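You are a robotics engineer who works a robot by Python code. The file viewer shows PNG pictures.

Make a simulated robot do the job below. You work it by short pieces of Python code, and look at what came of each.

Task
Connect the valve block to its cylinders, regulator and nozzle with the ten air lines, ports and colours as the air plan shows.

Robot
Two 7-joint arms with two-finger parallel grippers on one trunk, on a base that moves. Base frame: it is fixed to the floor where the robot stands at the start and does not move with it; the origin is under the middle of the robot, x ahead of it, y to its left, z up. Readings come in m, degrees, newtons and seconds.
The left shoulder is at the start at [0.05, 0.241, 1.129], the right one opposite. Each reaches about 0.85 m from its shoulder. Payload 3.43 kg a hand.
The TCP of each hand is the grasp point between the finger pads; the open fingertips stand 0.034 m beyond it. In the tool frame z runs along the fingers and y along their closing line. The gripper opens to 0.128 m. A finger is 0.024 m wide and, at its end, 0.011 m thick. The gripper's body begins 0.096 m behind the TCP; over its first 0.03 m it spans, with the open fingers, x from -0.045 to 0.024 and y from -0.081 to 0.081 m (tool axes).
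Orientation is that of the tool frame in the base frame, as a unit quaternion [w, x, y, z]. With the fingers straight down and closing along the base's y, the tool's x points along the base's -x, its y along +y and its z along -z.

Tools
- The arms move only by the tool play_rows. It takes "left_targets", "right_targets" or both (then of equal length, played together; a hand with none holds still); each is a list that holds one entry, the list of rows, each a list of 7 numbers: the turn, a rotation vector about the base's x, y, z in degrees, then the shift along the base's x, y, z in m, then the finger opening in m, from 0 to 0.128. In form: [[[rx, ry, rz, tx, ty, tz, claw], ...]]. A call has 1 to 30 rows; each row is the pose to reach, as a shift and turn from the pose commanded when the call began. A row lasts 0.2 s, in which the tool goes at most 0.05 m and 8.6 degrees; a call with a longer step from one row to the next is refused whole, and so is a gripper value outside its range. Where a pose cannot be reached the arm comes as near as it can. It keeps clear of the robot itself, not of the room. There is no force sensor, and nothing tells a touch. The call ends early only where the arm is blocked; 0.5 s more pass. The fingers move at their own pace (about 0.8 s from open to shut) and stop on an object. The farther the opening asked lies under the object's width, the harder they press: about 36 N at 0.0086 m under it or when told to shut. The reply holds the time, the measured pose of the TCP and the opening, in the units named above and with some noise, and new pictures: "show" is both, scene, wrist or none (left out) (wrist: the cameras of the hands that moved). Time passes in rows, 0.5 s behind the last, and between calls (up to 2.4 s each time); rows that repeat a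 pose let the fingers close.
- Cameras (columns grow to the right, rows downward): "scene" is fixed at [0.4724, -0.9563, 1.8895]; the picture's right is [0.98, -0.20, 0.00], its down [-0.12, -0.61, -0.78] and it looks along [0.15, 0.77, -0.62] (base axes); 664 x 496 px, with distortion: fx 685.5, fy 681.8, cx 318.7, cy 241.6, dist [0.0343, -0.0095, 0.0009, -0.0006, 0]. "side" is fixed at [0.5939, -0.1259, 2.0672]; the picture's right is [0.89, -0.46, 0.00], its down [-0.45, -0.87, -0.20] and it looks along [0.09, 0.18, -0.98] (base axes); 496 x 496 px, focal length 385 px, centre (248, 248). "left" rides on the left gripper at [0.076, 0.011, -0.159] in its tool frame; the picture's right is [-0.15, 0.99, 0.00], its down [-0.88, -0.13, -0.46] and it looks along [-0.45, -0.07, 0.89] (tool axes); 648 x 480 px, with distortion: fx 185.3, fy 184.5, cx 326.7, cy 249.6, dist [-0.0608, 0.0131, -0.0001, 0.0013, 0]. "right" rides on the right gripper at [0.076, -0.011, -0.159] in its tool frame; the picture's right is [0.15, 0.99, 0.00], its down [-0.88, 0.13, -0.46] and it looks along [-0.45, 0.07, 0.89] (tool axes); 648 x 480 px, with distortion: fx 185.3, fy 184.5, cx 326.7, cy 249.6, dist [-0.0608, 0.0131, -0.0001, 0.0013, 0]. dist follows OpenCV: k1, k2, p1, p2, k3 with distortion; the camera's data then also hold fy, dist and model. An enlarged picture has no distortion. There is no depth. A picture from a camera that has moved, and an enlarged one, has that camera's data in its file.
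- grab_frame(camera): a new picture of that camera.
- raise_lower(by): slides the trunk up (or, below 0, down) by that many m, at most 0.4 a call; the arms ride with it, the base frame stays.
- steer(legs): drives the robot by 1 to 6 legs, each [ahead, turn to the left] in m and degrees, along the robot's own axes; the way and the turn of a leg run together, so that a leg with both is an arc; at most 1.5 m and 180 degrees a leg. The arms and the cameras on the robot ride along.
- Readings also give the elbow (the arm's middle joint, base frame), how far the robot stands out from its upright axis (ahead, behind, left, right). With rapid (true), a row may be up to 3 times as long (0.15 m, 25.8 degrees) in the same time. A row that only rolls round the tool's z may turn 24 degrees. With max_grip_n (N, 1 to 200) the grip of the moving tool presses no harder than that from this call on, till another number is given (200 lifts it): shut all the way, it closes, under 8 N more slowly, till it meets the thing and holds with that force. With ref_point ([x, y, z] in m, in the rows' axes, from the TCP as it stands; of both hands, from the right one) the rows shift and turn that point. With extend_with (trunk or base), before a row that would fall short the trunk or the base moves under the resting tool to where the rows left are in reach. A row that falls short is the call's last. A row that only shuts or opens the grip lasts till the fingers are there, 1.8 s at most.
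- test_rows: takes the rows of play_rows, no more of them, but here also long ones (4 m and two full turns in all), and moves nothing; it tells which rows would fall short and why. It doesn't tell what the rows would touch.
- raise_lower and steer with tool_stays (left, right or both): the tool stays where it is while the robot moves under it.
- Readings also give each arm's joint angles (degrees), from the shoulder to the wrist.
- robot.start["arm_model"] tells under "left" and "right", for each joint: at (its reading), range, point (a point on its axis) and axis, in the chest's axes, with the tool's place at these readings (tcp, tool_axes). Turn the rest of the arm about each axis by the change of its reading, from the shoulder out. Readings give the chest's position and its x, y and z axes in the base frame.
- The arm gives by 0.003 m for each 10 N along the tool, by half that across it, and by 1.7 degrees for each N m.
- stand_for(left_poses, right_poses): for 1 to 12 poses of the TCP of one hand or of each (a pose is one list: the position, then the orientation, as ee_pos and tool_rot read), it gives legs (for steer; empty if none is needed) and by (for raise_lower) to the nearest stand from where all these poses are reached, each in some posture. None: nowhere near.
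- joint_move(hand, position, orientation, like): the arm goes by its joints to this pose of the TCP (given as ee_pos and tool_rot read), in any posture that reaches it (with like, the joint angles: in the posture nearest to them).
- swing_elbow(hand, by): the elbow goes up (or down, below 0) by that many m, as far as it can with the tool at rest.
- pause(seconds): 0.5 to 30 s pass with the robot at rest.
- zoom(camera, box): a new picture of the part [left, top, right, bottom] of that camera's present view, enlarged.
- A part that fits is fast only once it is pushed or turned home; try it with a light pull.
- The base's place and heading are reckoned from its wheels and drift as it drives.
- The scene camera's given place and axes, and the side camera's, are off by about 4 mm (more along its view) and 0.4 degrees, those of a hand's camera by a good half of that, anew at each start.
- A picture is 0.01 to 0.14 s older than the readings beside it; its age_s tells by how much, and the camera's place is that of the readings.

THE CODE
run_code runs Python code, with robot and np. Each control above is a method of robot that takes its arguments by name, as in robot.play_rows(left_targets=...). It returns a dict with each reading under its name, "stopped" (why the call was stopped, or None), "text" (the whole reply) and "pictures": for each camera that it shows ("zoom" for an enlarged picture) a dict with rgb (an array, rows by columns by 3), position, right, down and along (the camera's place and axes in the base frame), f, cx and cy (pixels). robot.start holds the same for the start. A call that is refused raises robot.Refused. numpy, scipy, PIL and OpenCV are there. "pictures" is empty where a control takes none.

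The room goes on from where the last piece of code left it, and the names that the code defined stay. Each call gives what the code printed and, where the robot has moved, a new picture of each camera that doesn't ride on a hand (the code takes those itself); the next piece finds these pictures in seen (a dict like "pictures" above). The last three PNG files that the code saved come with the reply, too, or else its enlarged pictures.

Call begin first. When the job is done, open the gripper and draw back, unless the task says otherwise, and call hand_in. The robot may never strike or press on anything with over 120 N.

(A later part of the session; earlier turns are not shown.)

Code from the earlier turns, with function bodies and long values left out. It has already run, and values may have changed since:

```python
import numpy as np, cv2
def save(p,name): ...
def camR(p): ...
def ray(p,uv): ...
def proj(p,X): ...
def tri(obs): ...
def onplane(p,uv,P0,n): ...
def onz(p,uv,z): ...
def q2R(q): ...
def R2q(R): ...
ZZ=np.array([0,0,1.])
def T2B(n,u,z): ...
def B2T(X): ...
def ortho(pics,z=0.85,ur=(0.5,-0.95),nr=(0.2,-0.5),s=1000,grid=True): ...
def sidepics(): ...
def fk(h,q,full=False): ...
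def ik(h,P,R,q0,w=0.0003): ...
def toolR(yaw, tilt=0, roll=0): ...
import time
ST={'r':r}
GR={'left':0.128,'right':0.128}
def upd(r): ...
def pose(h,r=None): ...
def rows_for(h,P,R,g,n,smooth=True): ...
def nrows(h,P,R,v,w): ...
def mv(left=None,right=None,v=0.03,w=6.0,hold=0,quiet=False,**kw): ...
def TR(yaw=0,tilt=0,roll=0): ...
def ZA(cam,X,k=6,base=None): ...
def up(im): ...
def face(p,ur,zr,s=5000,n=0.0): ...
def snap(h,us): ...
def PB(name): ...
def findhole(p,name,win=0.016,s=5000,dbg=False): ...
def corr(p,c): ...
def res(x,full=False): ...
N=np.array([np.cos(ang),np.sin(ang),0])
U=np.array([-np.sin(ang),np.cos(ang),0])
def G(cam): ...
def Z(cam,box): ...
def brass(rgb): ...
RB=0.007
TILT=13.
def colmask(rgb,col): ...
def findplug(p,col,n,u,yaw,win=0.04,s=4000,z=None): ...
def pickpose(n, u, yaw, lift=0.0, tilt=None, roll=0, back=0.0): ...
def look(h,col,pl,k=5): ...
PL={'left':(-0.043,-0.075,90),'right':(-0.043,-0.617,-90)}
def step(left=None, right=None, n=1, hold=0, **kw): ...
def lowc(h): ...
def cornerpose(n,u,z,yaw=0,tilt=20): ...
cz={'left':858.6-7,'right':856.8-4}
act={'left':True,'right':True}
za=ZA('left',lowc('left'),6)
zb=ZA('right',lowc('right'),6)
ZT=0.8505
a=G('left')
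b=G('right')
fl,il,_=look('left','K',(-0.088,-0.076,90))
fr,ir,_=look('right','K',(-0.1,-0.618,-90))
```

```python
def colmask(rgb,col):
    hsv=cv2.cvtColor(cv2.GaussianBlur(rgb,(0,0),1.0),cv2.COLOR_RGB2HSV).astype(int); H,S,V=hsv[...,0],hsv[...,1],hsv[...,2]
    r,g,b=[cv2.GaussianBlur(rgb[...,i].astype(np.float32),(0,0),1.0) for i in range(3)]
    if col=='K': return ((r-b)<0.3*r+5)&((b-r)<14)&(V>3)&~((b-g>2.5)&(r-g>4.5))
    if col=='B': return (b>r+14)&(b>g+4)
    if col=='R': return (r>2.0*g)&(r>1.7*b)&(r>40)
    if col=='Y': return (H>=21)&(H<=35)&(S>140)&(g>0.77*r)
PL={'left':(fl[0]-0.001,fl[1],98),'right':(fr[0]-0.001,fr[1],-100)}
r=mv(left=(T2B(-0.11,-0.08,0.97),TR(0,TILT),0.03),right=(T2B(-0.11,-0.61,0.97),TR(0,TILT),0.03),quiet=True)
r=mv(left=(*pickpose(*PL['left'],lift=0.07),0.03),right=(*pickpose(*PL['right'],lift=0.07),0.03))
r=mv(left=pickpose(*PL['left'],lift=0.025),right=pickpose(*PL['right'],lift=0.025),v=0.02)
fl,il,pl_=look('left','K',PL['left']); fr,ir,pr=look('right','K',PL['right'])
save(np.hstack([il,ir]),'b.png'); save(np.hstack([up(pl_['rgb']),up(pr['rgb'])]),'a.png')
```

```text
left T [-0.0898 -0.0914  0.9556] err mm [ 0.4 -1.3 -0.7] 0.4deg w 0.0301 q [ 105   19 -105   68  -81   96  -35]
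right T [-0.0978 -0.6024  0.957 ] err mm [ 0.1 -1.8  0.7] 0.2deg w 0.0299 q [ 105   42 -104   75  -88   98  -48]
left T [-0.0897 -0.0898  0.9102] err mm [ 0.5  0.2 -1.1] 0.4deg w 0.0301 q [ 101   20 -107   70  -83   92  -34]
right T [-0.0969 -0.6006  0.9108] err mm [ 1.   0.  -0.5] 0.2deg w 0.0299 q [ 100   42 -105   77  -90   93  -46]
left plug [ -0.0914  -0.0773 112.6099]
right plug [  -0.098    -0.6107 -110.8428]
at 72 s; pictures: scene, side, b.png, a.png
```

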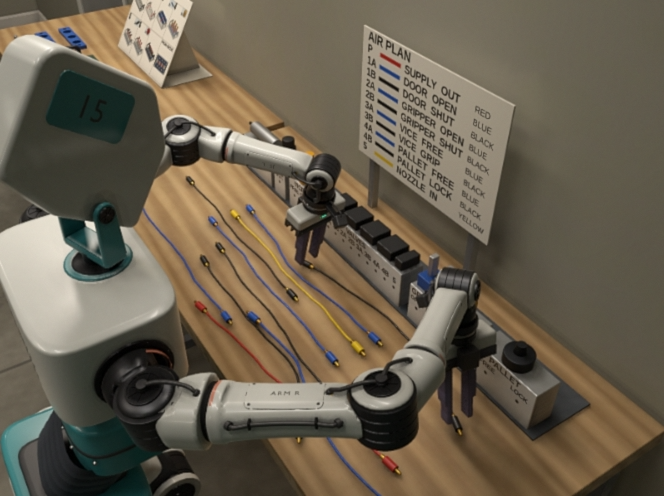

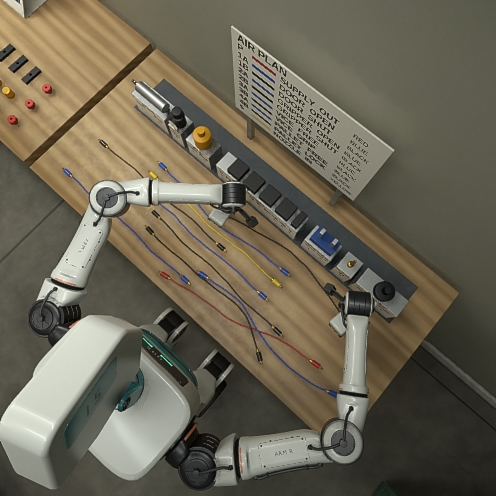

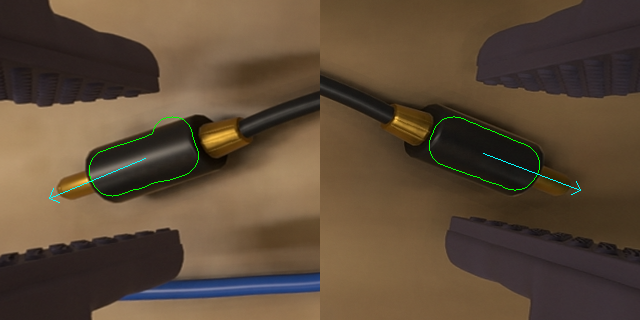

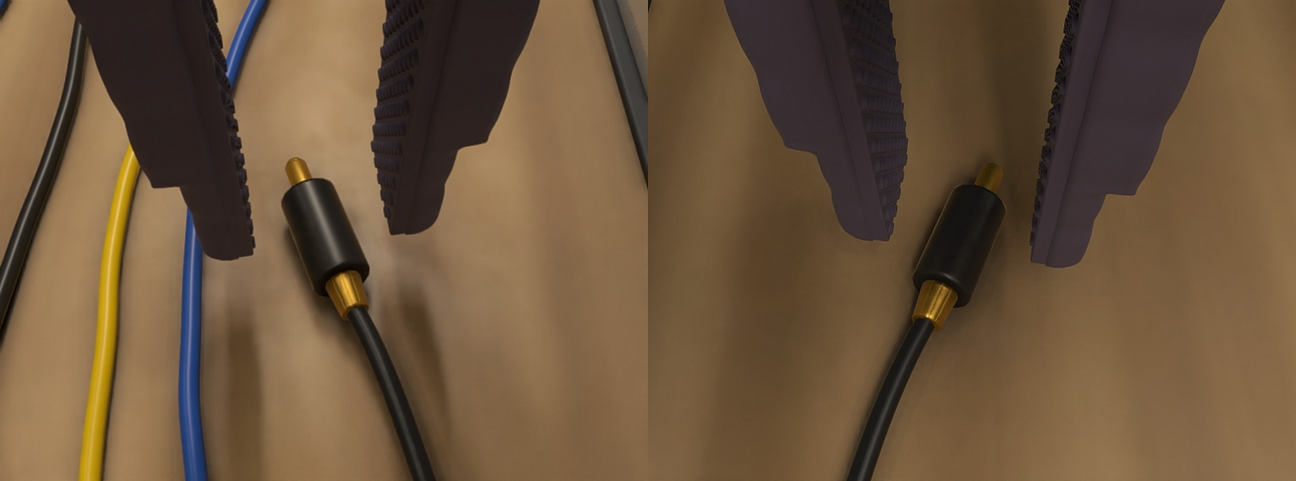

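```python
src9=r'''
from scipy.optimize import minimize
_th=np.linspace(0,2*np.pi,28,endpoint=False)
def ring(C,d,s,r):
    a=np.cross(d,ZZ); a/=np.linalg.norm(a); b=np.cross(d,a)
    return C+s*d+r*(np.cos(_th)[:,None]*a+np.sin(_th)[:,None]*b)
LB=0.014; LT=0.026
def parts(C,d):
    return {'bar':np.vstack([ring(C,d,LB,RB),ring(C,d,-LB,RB)]),
            'cone':np.vstack([ring(C,d,-LB,0.0042),ring(C,d,-LB-0.009,0.003)]),
            'pin':np.vstack([ring(C,d,LB,0.0029),ring(C,d,LT-0.0025,0.0029),ring(C,d,LT-0.0008,0.0021),ring(C,d,LT,0.001)])}
def hull(p,X,off=(0,0)):
    return cv2.convexHull(np.round((proj(p,X)-off)*16).astype(np.int32))
def brassmask(rgb):
    r,g,b=[cv2.GaussianBlur(rgb[...,i].astype(np.float32),(0,0),0.8) for i in range(3)]
    return (b<0.36*r)&(g>0.5*r)&(r>35)
def fingermask(rgb):
    r,g,b=[cv2.GaussianBlur(rgb[...,i].astype(np.float32),(0,0),1.5) for i in range(3)]
    return (b-g>1.0)&(r-g>4.5)&(r<1.7*g)&(r<110)
def dirv(yaw,pitch=0):
    a=np.radians(yaw); b=np.radians(pitch); return np.cos(b)*(np.cos(a)*N+np.sin(a)*U)+np.sin(b)*ZZ
def mkscore(p,col,C0,rad=0.045,wb=1.0):
    c=proj(p,C0); k=int(rad*p['f']/((C0-p['position'])@p['along'])); H,W=p['rgb'].shape[:2]
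    x0,y0=max(0,int(c[0])-k),max(0,int(c[1])-k); rgb=p['rgb'][y0:int(c[1])+k,x0:int(c[0])+k]
    m=colmask(rgb,col); fm=fingermask(rgb); bm=brassmask(rgb)
    if col=='Y': bm&=~m
    A=np.where(fm,0,2.*m-1).astype(np.float32); B=np.where(fm,0,2.*bm-1).astype(np.float32)*wb
    def sc(C,d):
        pt=parts(C,d); behind=(p['position']-C)@d<0
        mk={}
        for nme,X in pt.items():
            im=np.zeros(A.shape,np.uint8); cv2.fillConvexPoly(im,hull(p,X,(x0,y0)),255,cv2.LINE_AA,4); mk[nme]=im.astype(np.float32)/255
        top,bot=(mk['cone'],mk['pin']) if behind else (mk['pin'],mk['cone'])
        bar=mk['bar']*(1-top); br=np.maximum(top,bot*(1-mk['bar']))
        return float((bar*A).sum()+(br*B).sum())/(k/rad)**2/1e-6/500
    return sc
def draw(p,C,d,im=None,col=(0,255,0)):
    im=p['rgb'].copy() if im is None else im
    for X in parts(C,d).values(): cv2.polylines(im,[hull(p,X)],True,col,1,cv2.LINE_AA,4)
    return im
def crop(p,im,X,w=160,h=160,flip=True,k=1):
    c=proj(p,X); out=cv2.getRectSubPix(im,(2*w,2*h),(float(c[0]),float(c[1])))
    if k!=1: out=cv2.resize(out,None,fx=k,fy=k,interpolation=cv2.INTER_CUBIC)
    return up(out) if flip else out
def fitplug(p,col,n,u,yaw,z=None):
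    z=ZT+RB if z is None else z
    sc=mkscore(p,col,T2B(n,u,z),0.05)
    f=lambda v:-sc(T2B(n+v[0]/1e3,u+v[1]/1e3,z),dirv(yaw+v[2]*3))
    g=[np.array([a,b,0.]) for a in(-10,-5,0,5,10) for b in (-10,-5,0,5,10)]; v=min(g,key=f)
    for st in (3.,1.):
        s=minimize(f,v,method='Nelder-Mead',options=dict(initial_simplex=np.vstack([v,v+st*np.eye(3)]),xatol=0.05,fatol=1e-4)); v=s.x
    return (n+v[0]/1e3,u+v[1]/1e3,yaw+v[2]*3),-s.fun
def look(h,col,pl,k=5,z=None):
    zz=ZT+RB if z is None else z
    p=ZA(h,T2B(pl[0],pl[1],zz),k); f,s=fitplug(p,col,*pl[:3],z=z); C=T2B(f[0],f[1],zz)
    print(h,'plug',np.round(f,4),'score %.2f'%s); return f,crop(p,draw(p,C,dirv(f[2])),C),p
def settle(tg,tol=0.0007,tries=4):
    for i in range(tries):
        todo={h:t for h,t in tg.items() if np.linalg.norm(pose(h)[0]-t[0])>tol}
        if not todo: break
        mv(**todo,quiet=True)
'''
exec(src9); open('h9.py','w').write(src9)
t0=time.time()
fl,il,pl_=look('left','K',fl); fr,ir,pr=look('right','K',fr); print(time.time()-t0)
tl=pickpose(fl[0],fl[1],98,lift=0.001); tr=pickpose(fr[0],fr[1],-100,lift=0.001)
r=mv(left=tl,right=tr,v=0.008)
settle({'left':tl,'right':tr})
print([ (h,np.round(B2T(lowc(h))*1000,1).tolist()) for h in GR])
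r=mv(left=(None,None,0.0),right=(None,None,0.0),hold=2)
pl2=ZA('left',T2B(fl[0],fl[1],ZT+RB),6); pr2=ZA('right',T2B(fr[0],fr[1],ZT+RB),6)
save(np.hstack([il,ir,crop(pl2,pl2['rgb'],T2B(fl[0],fl[1],ZT+RB)),crop(pr2,pr2['rgb'],T2B(fr[0],fr[1],ZT+RB))]),'a.png')
```

```text
left plug [ -0.0911  -0.0804 107.9389] score 0.53
right plug [  -0.0972   -0.6079 -111.8439] score 0.64
5.735126733779907
left T [-0.0913 -0.0886  0.8885] err mm [-1.5  1.   1.2] 0.4deg w 0.0301 q [  99   20 -108   71  -85   90  -33]
right T [-0.0974 -0.5985  0.8876] err mm [-1.9  0.3  0.3] 0.2deg w 0.0299 q [  98   42 -106   76  -91   90  -46]
[('left', [-115.0, -97.2, 850.8]), ('right', [-68.2, -599.6, 850.5])]
left T [-0.0898 -0.0895  0.8867] err mm [0. 0. 0.] 0.0deg w 0.0136 q [  98   19 -108   69  -84   90  -33]
right T [-0.0943 -0.5991  0.8865] err mm [0. 0. 0.] 0.0deg w 0.0135 q [  98   41 -105   75  -91   91  -47]
at 76 s; pictures: scene, side, a.png
```

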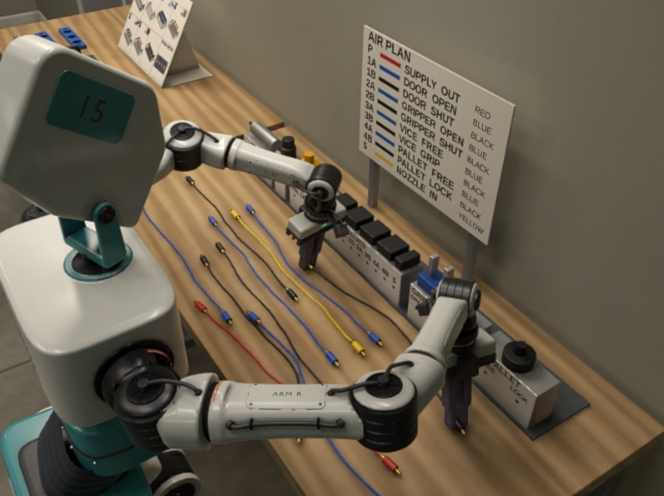

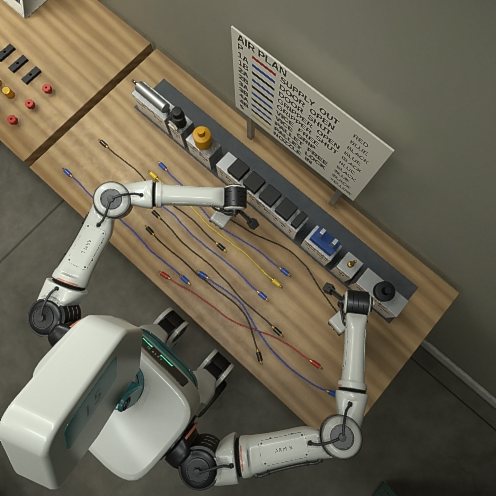

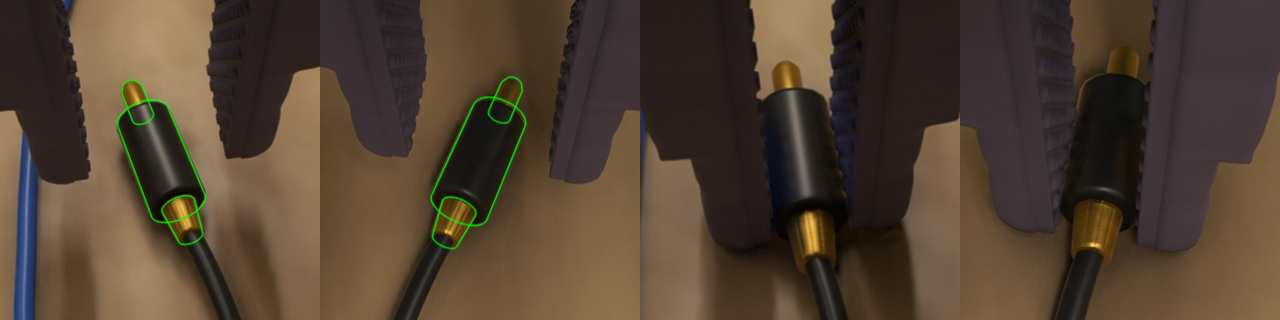

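```python
IH={}
for h,p,f,y in (('left',pl2,fl,98),('right',pr2,fr,-100)):
    g,s=fitplug(p,'K',f[0],f[1],y); P,R=pose(h); C=T2B(g[0],g[1],ZT+RB)
    IH[h]=(R.T@(C-P),R.T@dirv(g[2])); print(h,g,s,IH[h])
def plugnow(h):
    P,R=pose(h); return P+R@IH[h][0],R@IH[h][1]
def forplug(h,C,yaw=0,tilt=None,roll=0):
    R=TR(yaw,TILT if tilt is None else tilt,roll); return C-R@IH[h][0],R
r=mv(left=forplug('left',T2B(-0.095,-0.10,0.90),95),right=forplug('right',T2B(-0.10,-0.60,0.90),-95),v=0.015)
r=mv(left=forplug('left',T2B(-0.10,-0.17,0.93),60),right=forplug('right',T2B(-0.10,-0.62,0.93),-60),v=0.02,w=4)
r=mv(left=forplug('left',T2B(-0.07,-0.259,0.91),0),right=forplug('right',T2B(-0.07,-0.65,0.91),0),v=0.02,w=4)
a=G('left'); b=G('right')
save(np.hstack([up(a['rgb']),up(b['rgb'])]),'a.png')
ims=[]
for cam,h in (('left','left'),('right','left'),('right','right'),('left','right')):
    C,d=plugnow(h); p=ZA(cam,C,6); ims.append(crop(p,draw(p,C,d),C,80 if cam!=h else 160,80 if cam!=h else 160,k=2 if cam!=h else 1))
save(np.hstack(ims),'b.png')
```

```text
left (np.float64(-0.0918951391597128), np.float64(-0.08150785368062742), np.float64(99.59540392014742)) 0.640939341507797 (array([-0.0013,  0.0009,  0.0303]), array([-0.9732,  0.0216,  0.2289]))
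right (np.float64(-0.095368013855042), np.float64(-0.6099900238476865), np.float64(-100.06154695097885)) 0.5511714917220603 (array([-0.0042,  0.001 ,  0.0307]), array([-0.9753,  0.0006,  0.2208]))
left T [-0.093  -0.1084  0.9307] err mm [ 0.4 -0.4  1.5] 0.4deg w 0.0136 q [ 102   17 -105   69  -82   94  -36]
right T [-0.0992 -0.5889  0.9289] err mm [ 0.9  0.  -0. ] 0.2deg w 0.0135 q [ 102   42 -104   79  -90   94  -49]
left T [-0.1044 -0.1787  0.9592] err mm [-1.2 -1.2 -0. ] 0.3deg w 0.0136 q [ 106   12 -102   74  -84   92  -60]
right T [-0.1077 -0.6101  0.9588] err mm [-1.3  0.9 -0.1] 0.2deg w 0.0134 q [ 108   50 -104   89  -92   91  -83]
left T [-0.0764 -0.2584  0.9366] err mm [ 1.7  1.5 -2.6] 0.1deg w 0.0136 q [ 101    7 -100   70  -89   80 -116]
right T [-0.0802 -0.6517  0.9387] err mm [ 0.8 -0.6 -0.2] 0.4deg w 0.0135 q [ 102   59 -100   84  -90   79 -155]
at 83 s; pictures: scene, side, a.png, b.png
```

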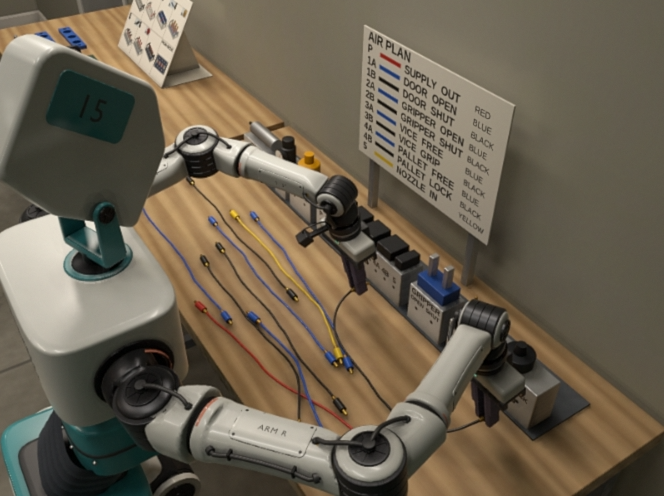

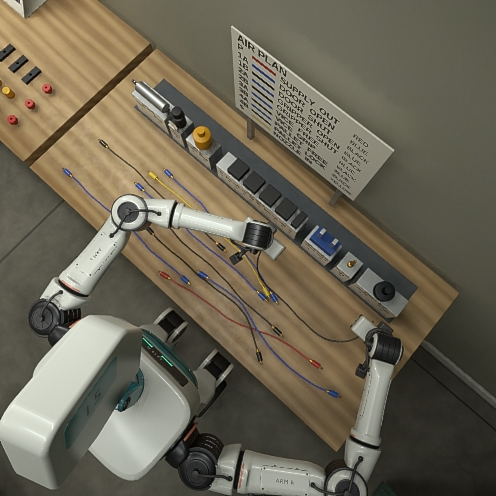

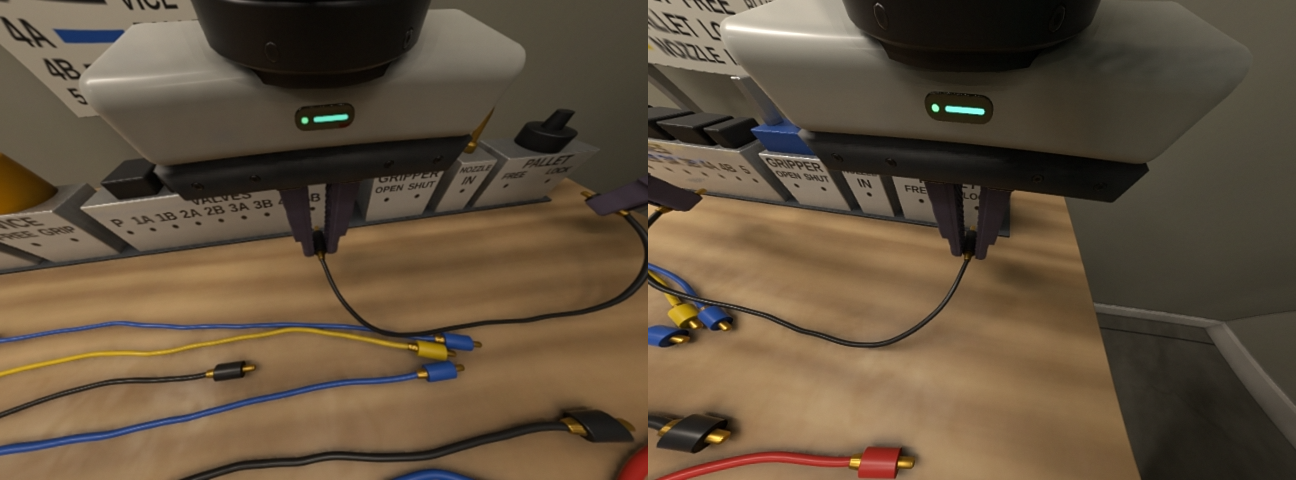

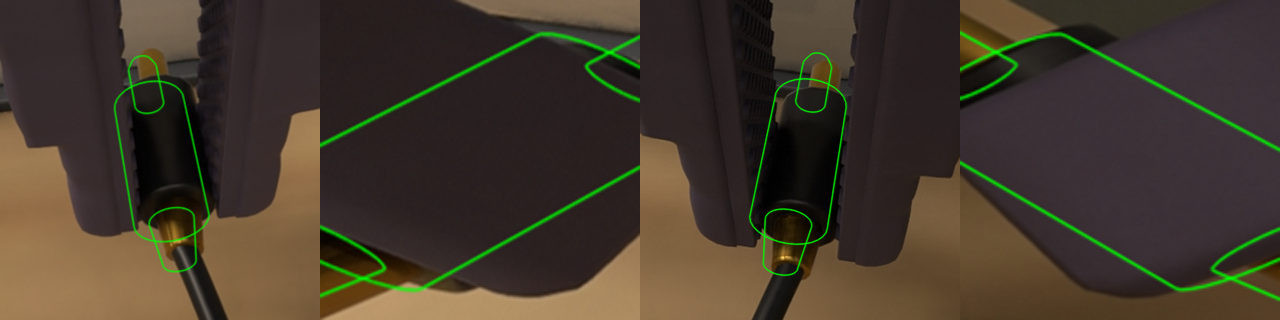

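```python
src10=r'''
def virt(p,X,half=0.032,s=5000):
    o=np.array(p['position']); a=X-o; D=np.linalg.norm(a); a/=D; rt=np.cross(a,ZZ); rt/=np.linalg.norm(rt); dn=np.cross(a,rt)
    k=int(half*s); q={'position':o,'right':rt,'down':dn,'along':a,'f':s*D,'cx':k,'cy':k}
    xx,yy=np.meshgrid(np.arange(2*k)-k,np.arange(2*k)-k); W=X+xx[...,None]/s*rt+yy[...,None]/s*dn
    uv=proj(p,W).astype(np.float32); q['rgb']=cv2.remap(p['rgb'],uv[...,0],uv[...,1],cv2.INTER_CUBIC); return q
def V(cam,X,half=0.032,s=5000,base=None):
    b=base or G(cam); H,W=b['rgb'].shape[:2]
    o=np.array(b['position']); a=X-o; a/=np.linalg.norm(a); rt=np.cross(a,ZZ); rt/=np.linalg.norm(rt); dn=np.cross(a,rt)
    c=proj(b,np.array([X+half*(i*rt+j*dn) for i in(-1,1) for j in (-1,1)])); lo,hi=c.min(0),c.max(0); m=(lo+hi)/2
    k=max((hi-lo)[0]/W,(hi-lo)[1]/H,1/6.); k=min(k,1); w,hh=W*k,H*k
    l=min(max(m[0]-w/2,0),W-w); t=min(max(m[1]-hh/2,0),H-hh)
    return virt(Z(cam,[l,t,l+w,t+hh]),X,half,s)
def circ(p,X,r=0.00355,im=None,col=(0,255,255)):
    im=p['rgb'].copy() if im is None else im
    cv2.polylines(im,[hull(p,ring(X,N,0,r))],True,col,1,cv2.LINE_AA,4); return im
OT={'left':'right','right':'left'}
'''
exec(src10); open('h10.py','w').write(src10)
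TG={'left':'4B','right':'PAL LOCK'}
tg={h:forplug(h,PB(TG[h])-N*(LT+0.008)) for h in TG}
r=mv(**tg,v=0.01); settle(tg)
ims=[];VW={}
for h in TG:
    for cam in (h,OT[h]):
        C,d=plugnow(h); p=V(cam,PB(TG[h])-N*0.015); VW[h,cam]=p; ims.append((p['rgb'],circ(p,PB(TG[h]),im=draw(p,C,d))))
save(np.vstack([np.hstack([i[0] for i in ims]),np.hstack([i[1] for i in ims])]),'b.png')
```

```text
left T [-0.0422 -0.2615  0.9308] err mm [-0.1 -1.4  2.2] 0.2deg w 0.0136 q [  98    2  -99   58  -89   79 -124]
right T [-0.0471 -0.6521  0.9306] err mm [-2.1 -0.1  2.3] 0.4deg w 0.0135 q [ 100   52 -100   73  -89   77 -159]
at 87 s; pictures: scene, side, b.png
```

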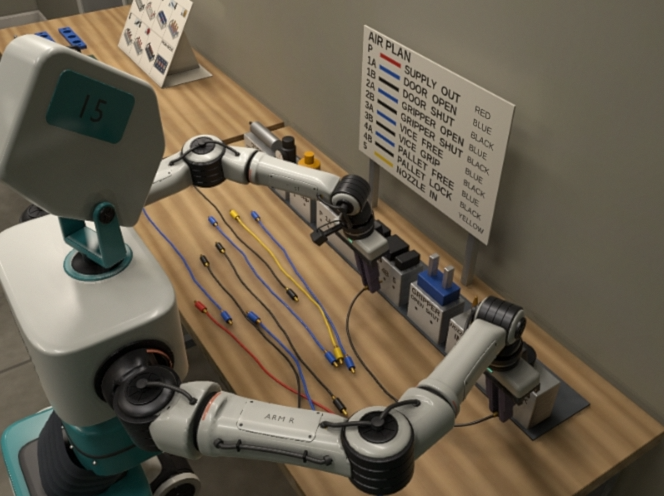

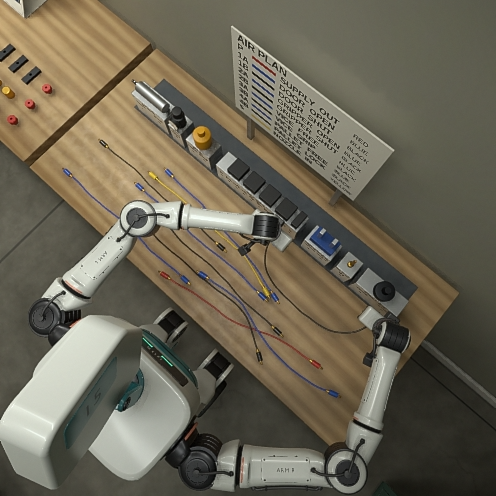

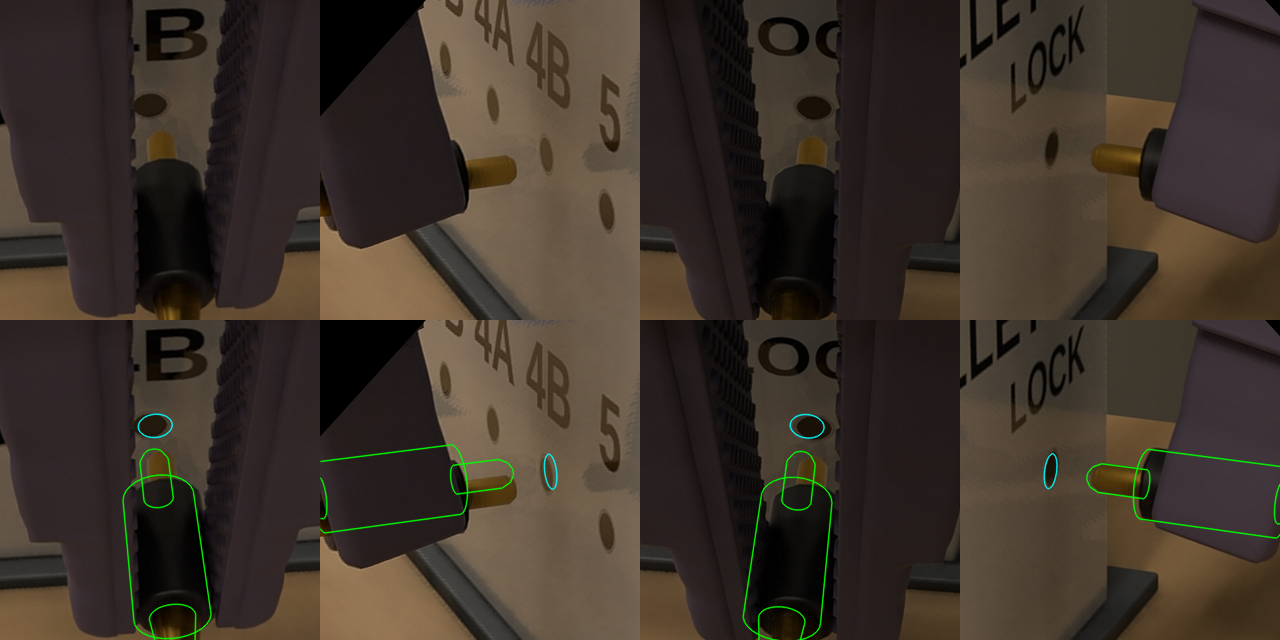

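```python
src11=r'''
def parts(C,d):
    return {'bar':np.vstack([ring(C,d,LB,RB),ring(C,d,-LB,RB)]),
            'cone':np.vstack([ring(C,d,-LB,0.0045),ring(C,d,-LB-0.009,0.0032)]),
            'pin':np.vstack([ring(C,d,LB,0.003),ring(C,d,LT-0.002,0.003),ring(C,d,LT-0.0007,0.0025),ring(C,d,LT,0.0016)])}
def holefit(p,X,rng=24):
    # dark ellipse against a lighter ring; returns the camera shifted so that X lands on it
    g=np.log(cv2.GaussianBlur(p['rgb'].astype(np.float32).mean(2),(0,0),1.0)+3); ok=(~fingermask(p['rgb'])&~brassmask(p['rgb']))
    c=proj(p,X); th=np.linspace(0,2*np.pi,48,endpoint=False)
    pts=lambda r:proj(p,X+r*(np.cos(th)[:,None]*U+np.sin(th)[:,None]*ZZ))
    a,b=pts(0.00355),None; nrm=np.roll(a,-1,0)-np.roll(a,1,0); nrm=np.c_[nrm[:,1],-nrm[:,0]]; nrm/=np.linalg.norm(nrm,axis=1)[:,None]
    nrm*=np.sign(((a-c)*nrm).sum(1))[:,None]; ai,ao=a-2.0*nrm,a+2.0*nrm
    def sam(im,q): return cv2.remap(im,q[...,0].astype(np.float32),q[...,1].astype(np.float32),cv2.INTER_LINEAR)
    def sc(ds):
        d=sam(g,ao[None]+ds[:,None])-sam(g,ai[None]+ds[:,None]); return np.tanh(d/0.35).mean(1)
    gx=np.arange(-rng,rng+.1,1.); ds=np.array(np.meshgrid(gx,gx)).reshape(2,-1).T; b=ds[np.argmax(sc(ds))]
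    gx=np.arange(-1.5,1.51,0.2); ds=b+np.array(np.meshgrid(gx,gx)).reshape(2,-1).T; s=sc(ds); b=ds[np.argmax(s)]
    q=dict(p); D=(X-p['position'])@p['along']; q['position']=p['position']-(b[0]*p['right']+b[1]*p['down'])*D/p['f']
    return q,float(s.max()),b
def pinscore(p,col,T0):
    c=proj(p,T0); k=int(0.022*p['f']/((T0-p['position'])@p['along'])); x0,y0=max(0,int(c[0])-k),max(0,int(c[1])-k)
    rgb=p['rgb'][y0:int(c[1])+k,x0:int(c[0])+k]; r,g,b=[cv2.GaussianBlur(rgb[...,i].astype(np.float32),(0,0),0.7) for i in range(3)]
    B=np.clip((0.42-(b+1)/(r+1))/0.08,-1,1); B[(g<0.5*r)|(r<25)]=-1
    fm=fingermask(rgb); m=colmask(rgb,col)
    if col=='Y': B[m]=-1
    A=np.where(fm,0,2.*m-1).astype(np.float32); B=np.where(fm,0,B).astype(np.float32)
    def sc(C,d):
        pt=parts(C,d); mk={}
        for nme in('bar','pin'):
            im=np.zeros(A.shape,np.uint8); cv2.fillConvexPoly(im,hull(p,pt[nme],(x0,y0)),255,cv2.LINE_AA,4); mk[nme]=im.astype(np.float32)/255
        if (p['position']-C)@d<LB: pin=mk['pin']*(1-mk['bar']); bar=mk['bar']
        else: pin=mk['pin']; bar=mk['bar']*(1-pin)
        return float((pin*B).sum()+0.25*(bar*A).sum()-0.25*(bar*np.maximum(B,0)).sum())/(k/0.022)**2/1e-6/60
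    return sc
def stereo(h,col,name,cams=None,show=True,fixang=False):
    X=PB(name); C0,d0=plugnow(h); T0=C0+LT*d0; b=G(h); ps=[]; hs=[]
    for cam in cams or (h,OT[h]):
        p=V(cam,X-N*0.012); q,s,sh=holefit(p,X); ps.append(q); hs.append((round(s,2),np.round(sh/5,1).tolist()))
    scs=[pinscore(p,col,T0) for p in ps]
    y0=np.degrees(np.arctan2(d0@U,d0@N)); p0=np.degrees(np.arcsin(d0[2]))
    def un(v):
        d=dirv(y0+v[3]*2,p0+v[4]*2); T=T0+(v[0]*N+v[1]*U+v[2]*ZZ)/1e3; return T-LT*d,d
    f=lambda v:-sum(s(*un(v)) for s in scs)+0.004*v[3]**2+0.002*v[4]**2+0.0005*(v[:3]**2).sum()
    v=min([np.array([a,b_,c,0,0.]) for a in(-2,0,2) for b_ in(-2,0,2) for c in (-2,0,2)],key=f)
    for st in (1.5,0.6):
        s=minimize(f,v,method='Nelder-Mead',options=dict(initial_simplex=np.vstack([v,v+st*np.eye(5)]),xatol=0.03,fatol=2e-4,maxfev=350)); v=s.x
    C,d=un(v); e=C+LT*d-X; e=np.array([e@N,e@U,e[2]])*1e3; yp=(y0+v[3]*2,p0+v[4]*2)
    print(h,name,'tip-hole n,u,z',np.round(e,1),'yaw,pitch',np.round(yp,1),'dv',np.round(v[:3],1),'sc',[round(s(C,d),2) for s in scs],'holes',hs)
    ims=[circ(p,X,im=draw(p,C,d)) for p in ps]
    return dict(e=e,yp=yp,C=C,d=d,ims=ims,ps=ps,pose=pose(h))
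'''
exec(src11); open('h11.py','w').write(src11)
t0=time.time(); S={h:stereo(h,'K',TG[h]) for h in TG}; print(time.time()-t0)
save(cv2.resize(np.hstack([i[60:240,70:250] for h in TG for i in S[h]['ims']]),None,fx=1.8,fy=1.8,interpolation=cv2.INTER_CUBIC),'b.png')
```

```text
left 4B tip-hole n,u,z [-7.9 -1.6 -1.4] yaw,pitch [ 1.7 -0.5] dv [ 0.1 -2.6 -2. ] sc [1.06, 1.3] holes [(0.9, [-0.9, -0.1]), (0.78, [-0.8, 0.7])]
right PAL LOCK tip-hole n,u,z [-8.8 -0.9 -1.1] yaw,pitch [ 3.3 -1. ] dv [-0.5 -1.2 -1.1] sc [1.13, 1.01] holes [(0.99, [1.4, 0.4]), (0.97, [0.2, -0.5])]
11.336655855178833
at 87 s; pictures: b.png
```

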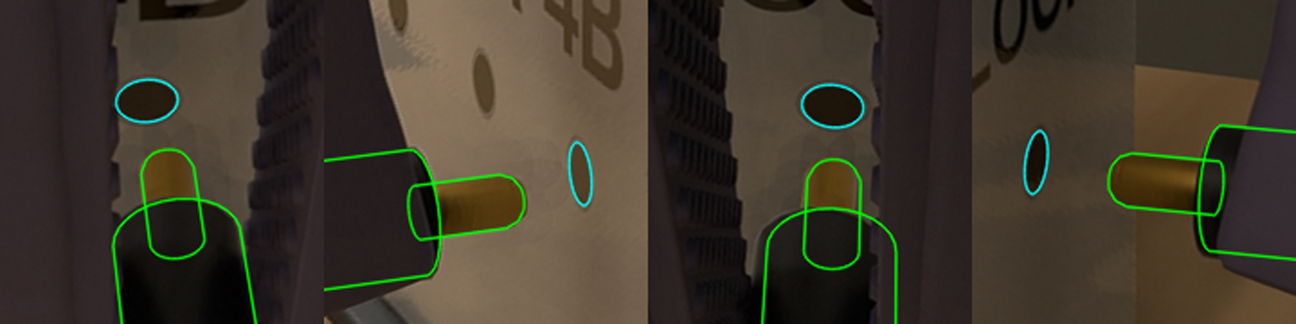

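```python
src12=r'''
def tv(d): return np.array([d@N,d@U,d[2]])*1e3
def tipnow(h,s):
    P0,R0_=s['pose']; P,R=pose(h); T=s['C']+LT*s['d']; return s['e']+tv(P+R@(R0_.T@(T-P0))-T)
def align(S,gap=3.0,tol=0.45,tries=8):
    for i in range(tries):
        todo={}
        for h,s in S.items():
            e=tipnow(h,s)-np.array([-gap,0,0])
            if np.hypot(e[1],e[2])>tol or abs(e[0])>1.3: todo[h]=-e*(1.0 if i<2 else 0.7)
        if not todo: break
        step(**todo,n=2 if i==0 else 1)
    print('aligned after',i,{h:np.round(tipnow(h,s),1).tolist() for h,s in S.items()})
def showS(S,name='b.png'):
    save(cv2.resize(np.hstack([i[70:250,70:250] for h in S for i in S[h]['ims']]),None,fx=1.5,fy=1.5,interpolation=cv2.INTER_CUBIC),name)
'''
exec(src12); open('h12.py','w').write(src12)
for h in IH:
    d=IH[h][1].copy(); d[1]=0; IH[h]=(IH[h][0]*np.array([1,0,1]),d/np.linalg.norm(d))
src11=src11.replace('0.004*v[3]**2','0.3*v[3]**2'); exec(src11); open('h11.py','w').write(src11)
align(S)
print({h:np.round(tipnow(h,s),1).tolist() for h,s in S.items()})
S={h:stereo(h,'K',TG[h]) for h in TG}; showS(S)
```

```text
aligned after 6 {'left': [-1.9, 0.2, -0.0], 'right': [-3.5, 0.1, 0.1]}
{'left': [-1.9, 0.2, -0.0], 'right': [-3.5, 0.1, 0.1]}
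left 4B tip-hole n,u,z [-2.2  0.1  1.7] yaw,pitch [0.1 0.7] dv [-0.2 -1.2 -0.3] sc [1.16, 1.11] holes [(0.71, [0.1, 0.8]), (0.71, [0.1, 1.6])]
right PAL LOCK tip-hole n,u,z [-3.   0.6  0.5] yaw,pitch [0.  0.1] dv [-0.   0.3 -0.7] sc [1.1, 0.96] holes [(0.82, [0.6, 0.6]), (0.97, [1.4, 0.1])]
at 91 s; pictures: scene, side, b.png
```

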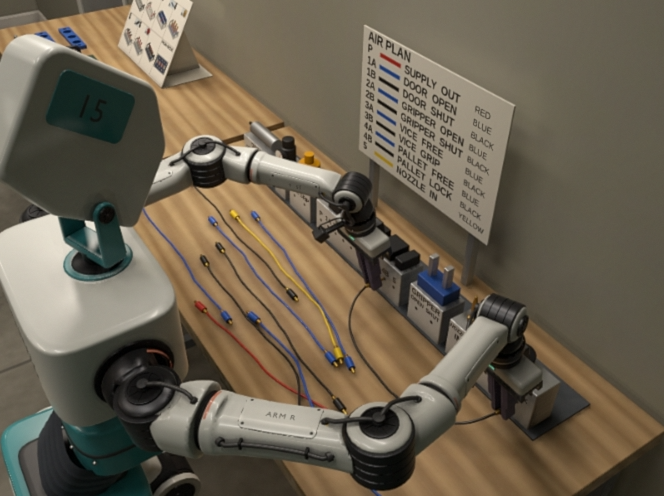

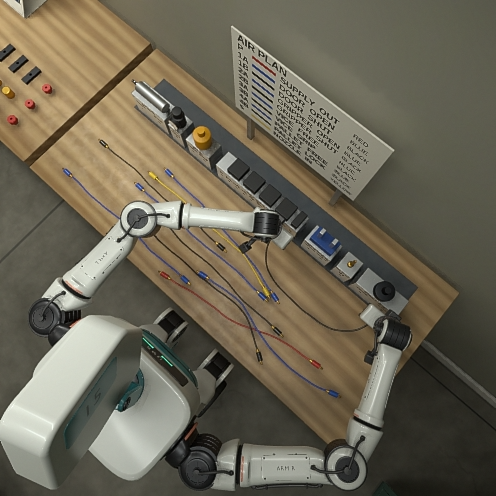

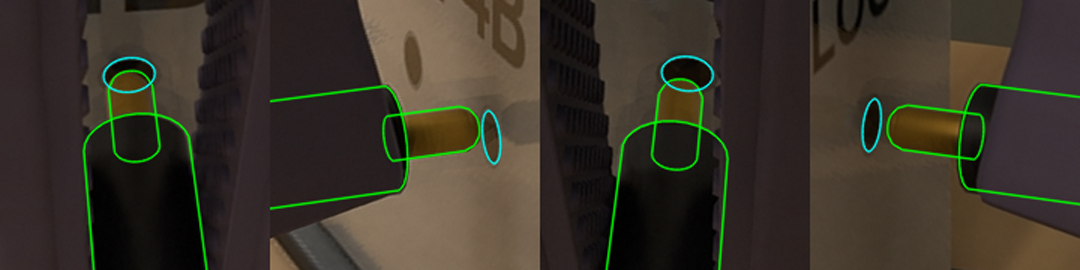

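```python
for dl,dr in (((-1,0,-1.5),(0,-0.5,-0.5)),((0,1,0),(0,0,1)),((0,-1,0),(0,0,-1))):
    old=S; step(left=dl,right=dr)
    S={h:stereo(h,'K',TG[h]) for h in TG}
    for h,d in (('left',dl),('right',dr)): print('   ',h,'cmd',d,'reading',np.round(tipnow(h,old[h])-old[h]['e'],1),'vision',np.round(S[h]['e']-old[h]['e'],1), ST['r'][h+'_joint angles'])
showS(S)
```

```text
left 4B tip-hole n,u,z [-2.9  0.5  0. ] yaw,pitch [0.  1.4] dv [-0.4 -1.1 -1.2] sc [1.13, 1.21] holes [(0.86, [-1.0, -0.8]), (0.82, [-1.6, -0.3])]
right PAL LOCK tip-hole n,u,z [-3.7  0.3  0.3] yaw,pitch [-0. -0.] dv [-0.7  0.3  0.7] sc [1.08, 0.97] holes [(0.86, [0.3, 0.2]), (0.95, [0.0, -1.0])]
    left cmd (-1, 0, -1.5) reading [-0.4  0.3 -0.7] vision [-0.7  0.4 -1.7] [98.2, 3.0, -99.4, 58.1, -89.0, 78.7, -124.8]
    right cmd (0, -0.5, -0.5) reading [ 0.  -0.2 -1.6] vision [-0.6 -0.2 -0.2] [98.9, 51.4, -99.6, 71.6, -88.5, 77.1, -159.7]
left 4B tip-hole n,u,z [-2.7  2.  -0.3] yaw,pitch [0.1 1.4] dv [-0.5 -0.9 -0.6] sc [1.05, 1.26] holes [(0.89, [-0.8, -1.9]), (0.8, [-1.5, 0.5])]
right PAL LOCK tip-hole n,u,z [-2.8  0.5  1.1] yaw,pitch [0.1 0.4] dv [-1.6  1.3 -1.7] sc [1.03, 0.98] holes [(0.76, [1.2, 0.6]), (0.93, [-0.5, -2.6])]
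    left cmd (0, 1, 0) reading [ 0.2  1.3 -1. ] vision [ 0.2  1.5 -0.3] [98.2, 3.2, -99.4, 58.3, -89.0, 78.7, -124.8]
    right cmd (0, 0, 1) reading [ 1.8 -0.9  3.1] vision [0.9 0.2 0.8] [99.0, 51.3, -99.5, 71.4, -88.5, 77.3, -159.7]
left 4B tip-hole n,u,z [-3.2  0.9 -0.2] yaw,pitch [-0.   1.3] dv [ 1.3 -1.9 -0.7] sc [1.22, 1.23] holes [(0.9, [0.7, -0.1]), (0.8, [0.4, 0.2])]
right PAL LOCK tip-hole n,u,z [-2.9 -0.2  0.4] yaw,pitch [0.2 0.7] dv [ 0.4 -0.3  0.5] sc [1.14, 0.96] holes [(0.82, [1.7, -0.6]), (0.96, [1.8, -2.0])]
    left cmd (0, -1, 0) reading [-2.2 -0.1  0.2] vision [-0.5 -1.1  0.1] [98.2, 3.1, -99.4, 58.4, -89.0, 78.7, -124.6]
    right cmd (0, 0, -1) reading [-2.1  0.9 -2.9] vision [-0.1 -0.7 -0.7] [98.9, 51.4, -99.5, 71.5, -88.5, 77.2, -159.7]
at 93 s; pictures: scene, side, b.png
```

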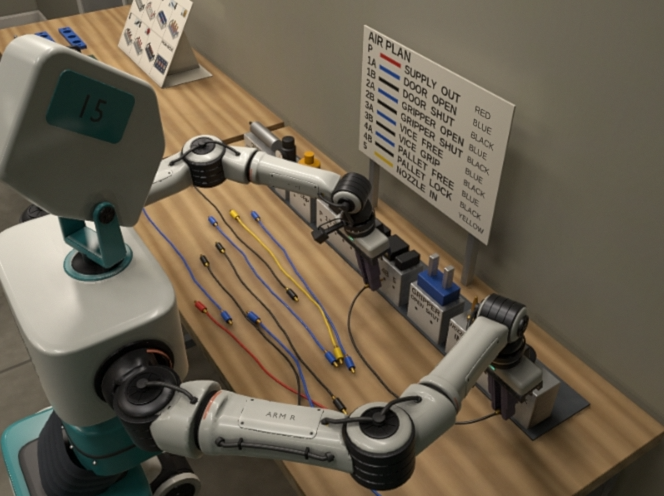

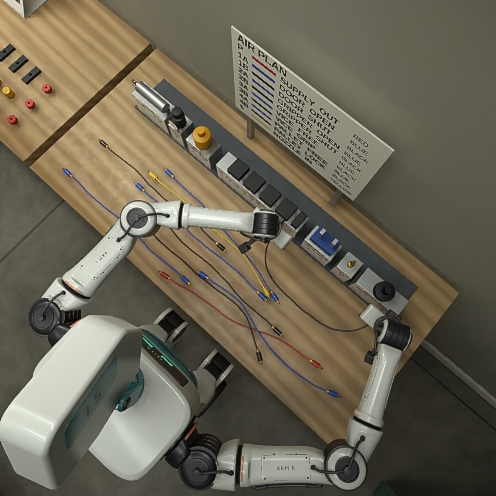

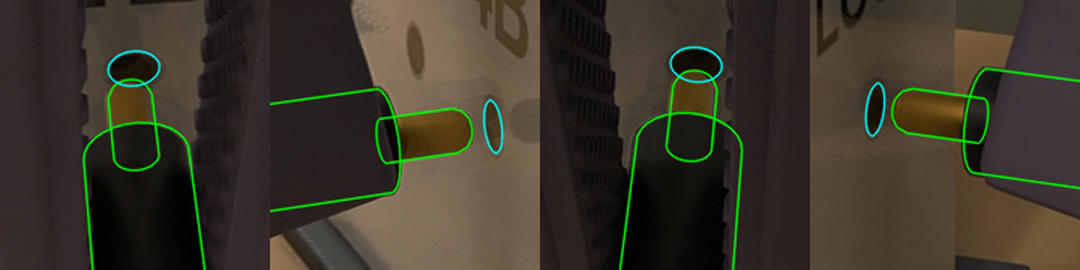

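```python
def peek(TGs,half=0.026):
    ims=[]
    for h,nm in TGs.items():
        for cam in (h,OT[h]): ims.append(V(cam,PB(nm)-N*0.010,half)['rgb'])
    return np.hstack(ims)
step(left=(0,-0.8,0.1),right=(0,0.1,-0.3))
p0={h:pose(h)[0] for h in TG}
step(left=(6,0,0),right=(6,0,0),n=4); print({h:np.round(tv(pose(h)[0]-p0[h]),1) for h in TG})
i1=peek(TG); save(i1,'a.png')
```

```text
{'left': array([4.5, 0.6, 1.8]), 'right': array([ 6. , -0.3,  1.1])}
at 94 s; pictures: scene, side, a.png
```

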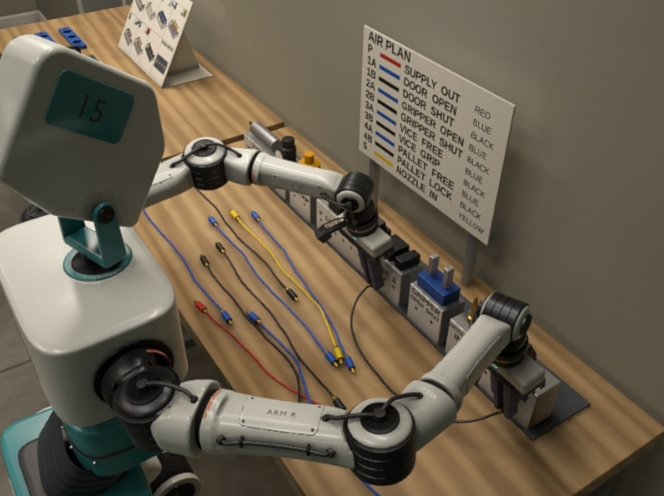

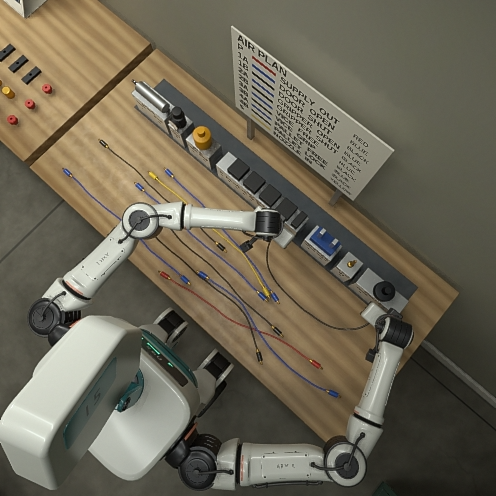

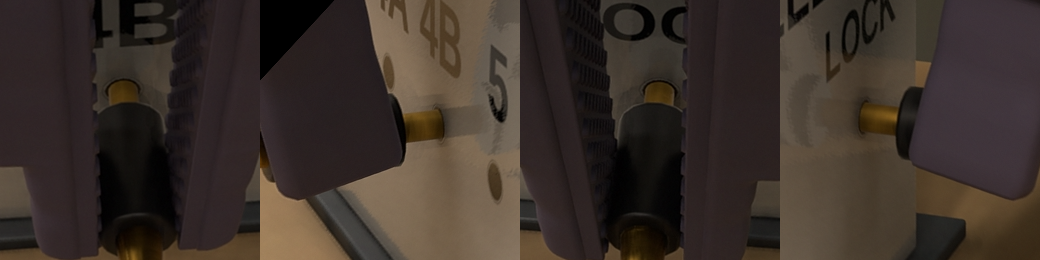

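```python
ims=[]; tot=6
for d in (5,4,2):
    step(left=(d,0,0),right=(d,0,0),n=3); tot+=d; print(tot,{h:np.round(tv(pose(h)[0]-p0[h]),1) for h in TG},ST['r']['left_gripper_width'],ST['r']['right_gripper_width'])
    ims.append(peek(TG))
save(np.vstack(ims),'a.png')
```

```text
11 {'left': array([8.7, 0.1, 1.3]), 'right': array([10.7, -0.5,  0.6])} 0.0136 0.0135
15 {'left': array([11. ,  1.1,  1.1]), 'right': array([11.5, -0.2,  0.4])} 0.0136 0.0135
17 {'left': array([10.4,  0.1,  1. ]), 'right': array([11.2, -1.5,  1. ])} 0.0136 0.0134
at 97 s; pictures: scene, side, a.png
```

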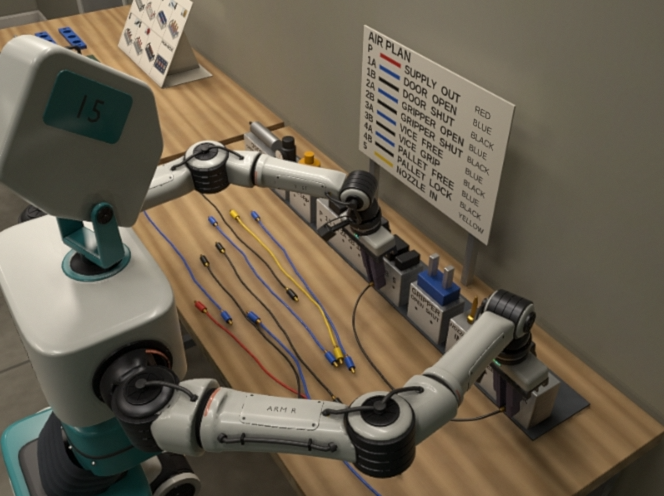

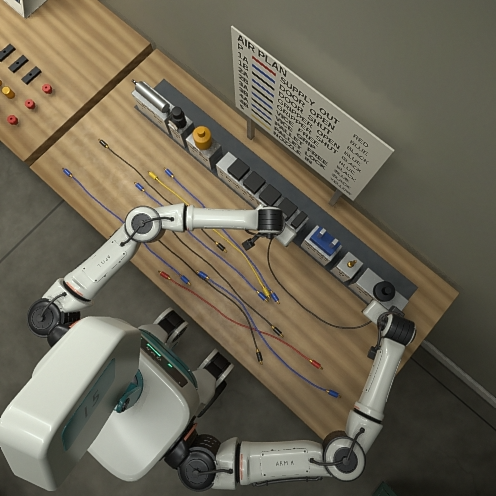

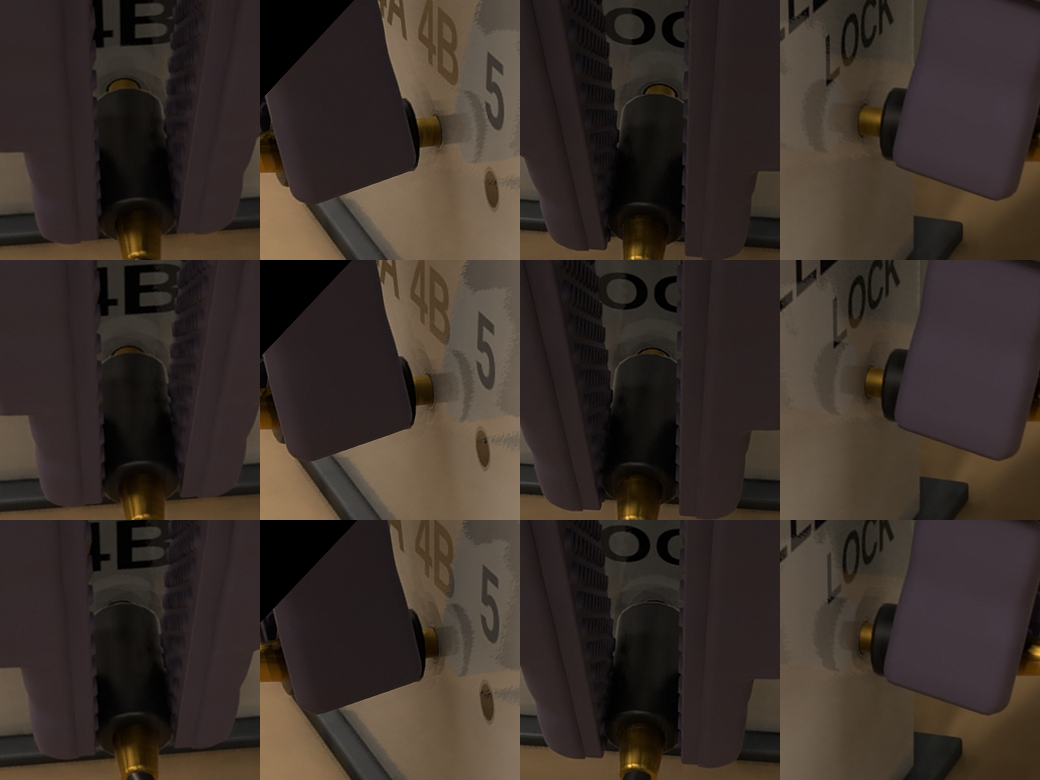

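```python
def st():
    r=ST['r']; b=r['robot x, y, heading']; print('base',np.round(B2T([b[0],b[1],0])[:2]*1e3,1),b[2],'chest',np.round(B2T(r['chest position'])*1e3,1),r['chest axes'][2],{h:(np.round(tv(pose(h)[0]-p0[h]),1).tolist(),round(float(np.degrees(np.arcsin(pose(h)[1][:,2]@N))),1)) for h in GR})
st(); print(B2T([0.2337,-0.1295,0]),B2T([0.2354,-0.1303,1.1302]))
ims=[]
for d in (2,2):
    step(right=(d,0,0),n=2); st(); ims.append(peek(TG))
save(np.vstack(ims),'a.png')
```

```text
base [-642.8 -262.8] 20.9 chest [-642.9 -262.5 1131.1] [-0.0025, -0.0007, 1.0] {'left': ([10.4, 0.1, 1.0], 12.6), 'right': ([11.2, -1.5, 1.0], 12.2)}
[-0.6427 -0.2629  0.    ] [-0.6414 -0.2642  1.1302]
base [-642.7 -262.9] 20.9 chest [-642.7 -262.4 1131.1] [-0.0022, -0.0006, 1.0] {'left': ([10.5, 0.2, 1.0], 12.6), 'right': ([14.3, -0.3, 0.3], 12.3)}
base [-642.8 -262.8] 20.9 chest [-642.8 -262.4 1131.1] [-0.0024, -0.0006, 1.0] {'left': ([10.5, 0.2, 1.0], 12.6), 'right': ([16.5, 0.7, 1.0], 12.3)}
at 98 s; pictures: scene, side, a.png
```

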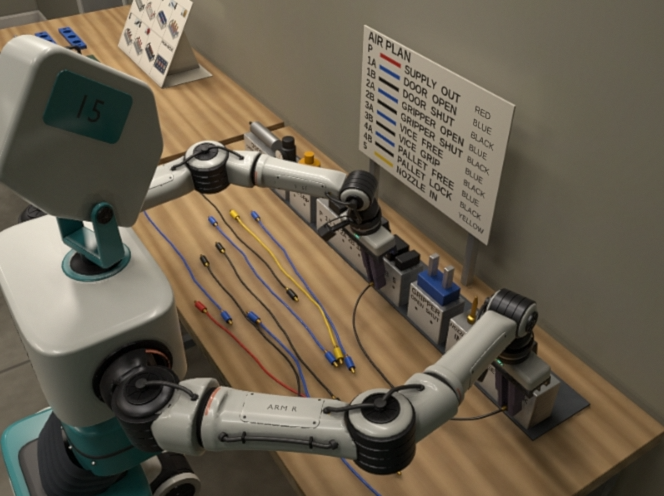

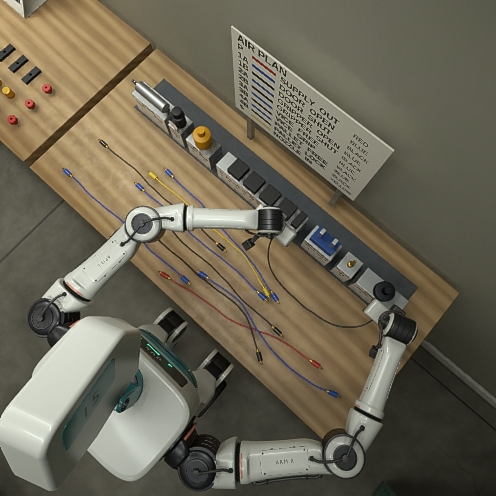

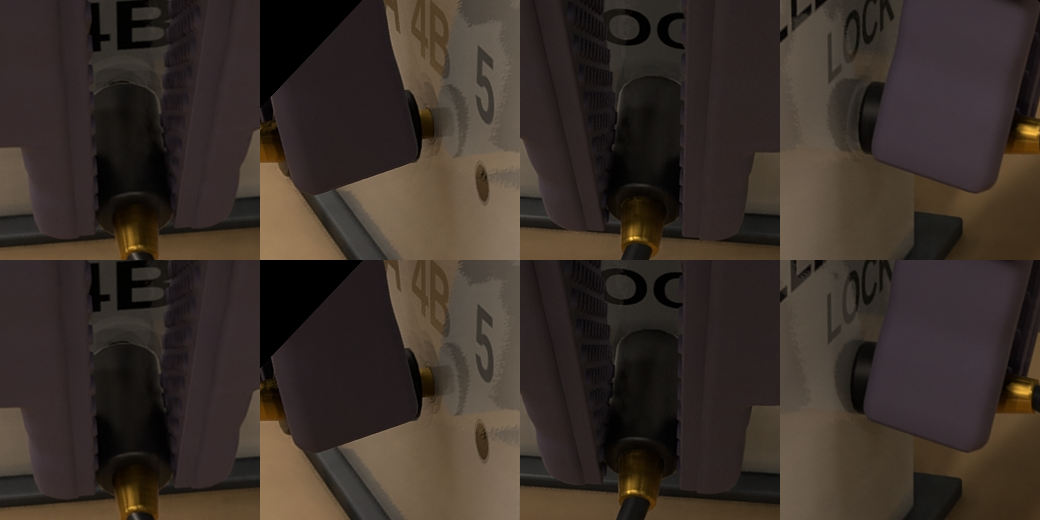

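```python
ims=[]
step(right=(-4,0,0),n=2); st()
for d in (2,2):
    step(left=(d,0,0),n=2); st(); ims.append(peek(TG))
save(np.vstack(ims),'a.png')
```

```text
base [-639.  -259.6] 20.8 chest [-642.7 -264.2 1131.8] [-0.0015, -0.0005, 1.0] {'left': ([10.8, 0.1, 1.0], 12.5), 'right': ([16.3, 0.7, 0.8], 12.7)}
base [-639.1 -259.5] 20.8 chest [-642.6 -264.2 1131.8] [-0.0013, -0.0003, 1.0] {'left': ([14.9, 0.2, 1.1], 12.7), 'right': ([16.3, 0.7, 0.8], 12.7)}
base [-639.2 -259.5] 20.8 chest [-642.9 -264.2 1131.8] [-0.0016, -0.0004, 1.0] {'left': ([15.3, 0.2, 1.2], 12.6), 'right': ([16.3, 0.7, 0.8], 12.7)}
at 100 s; pictures: scene, side, a.png
```

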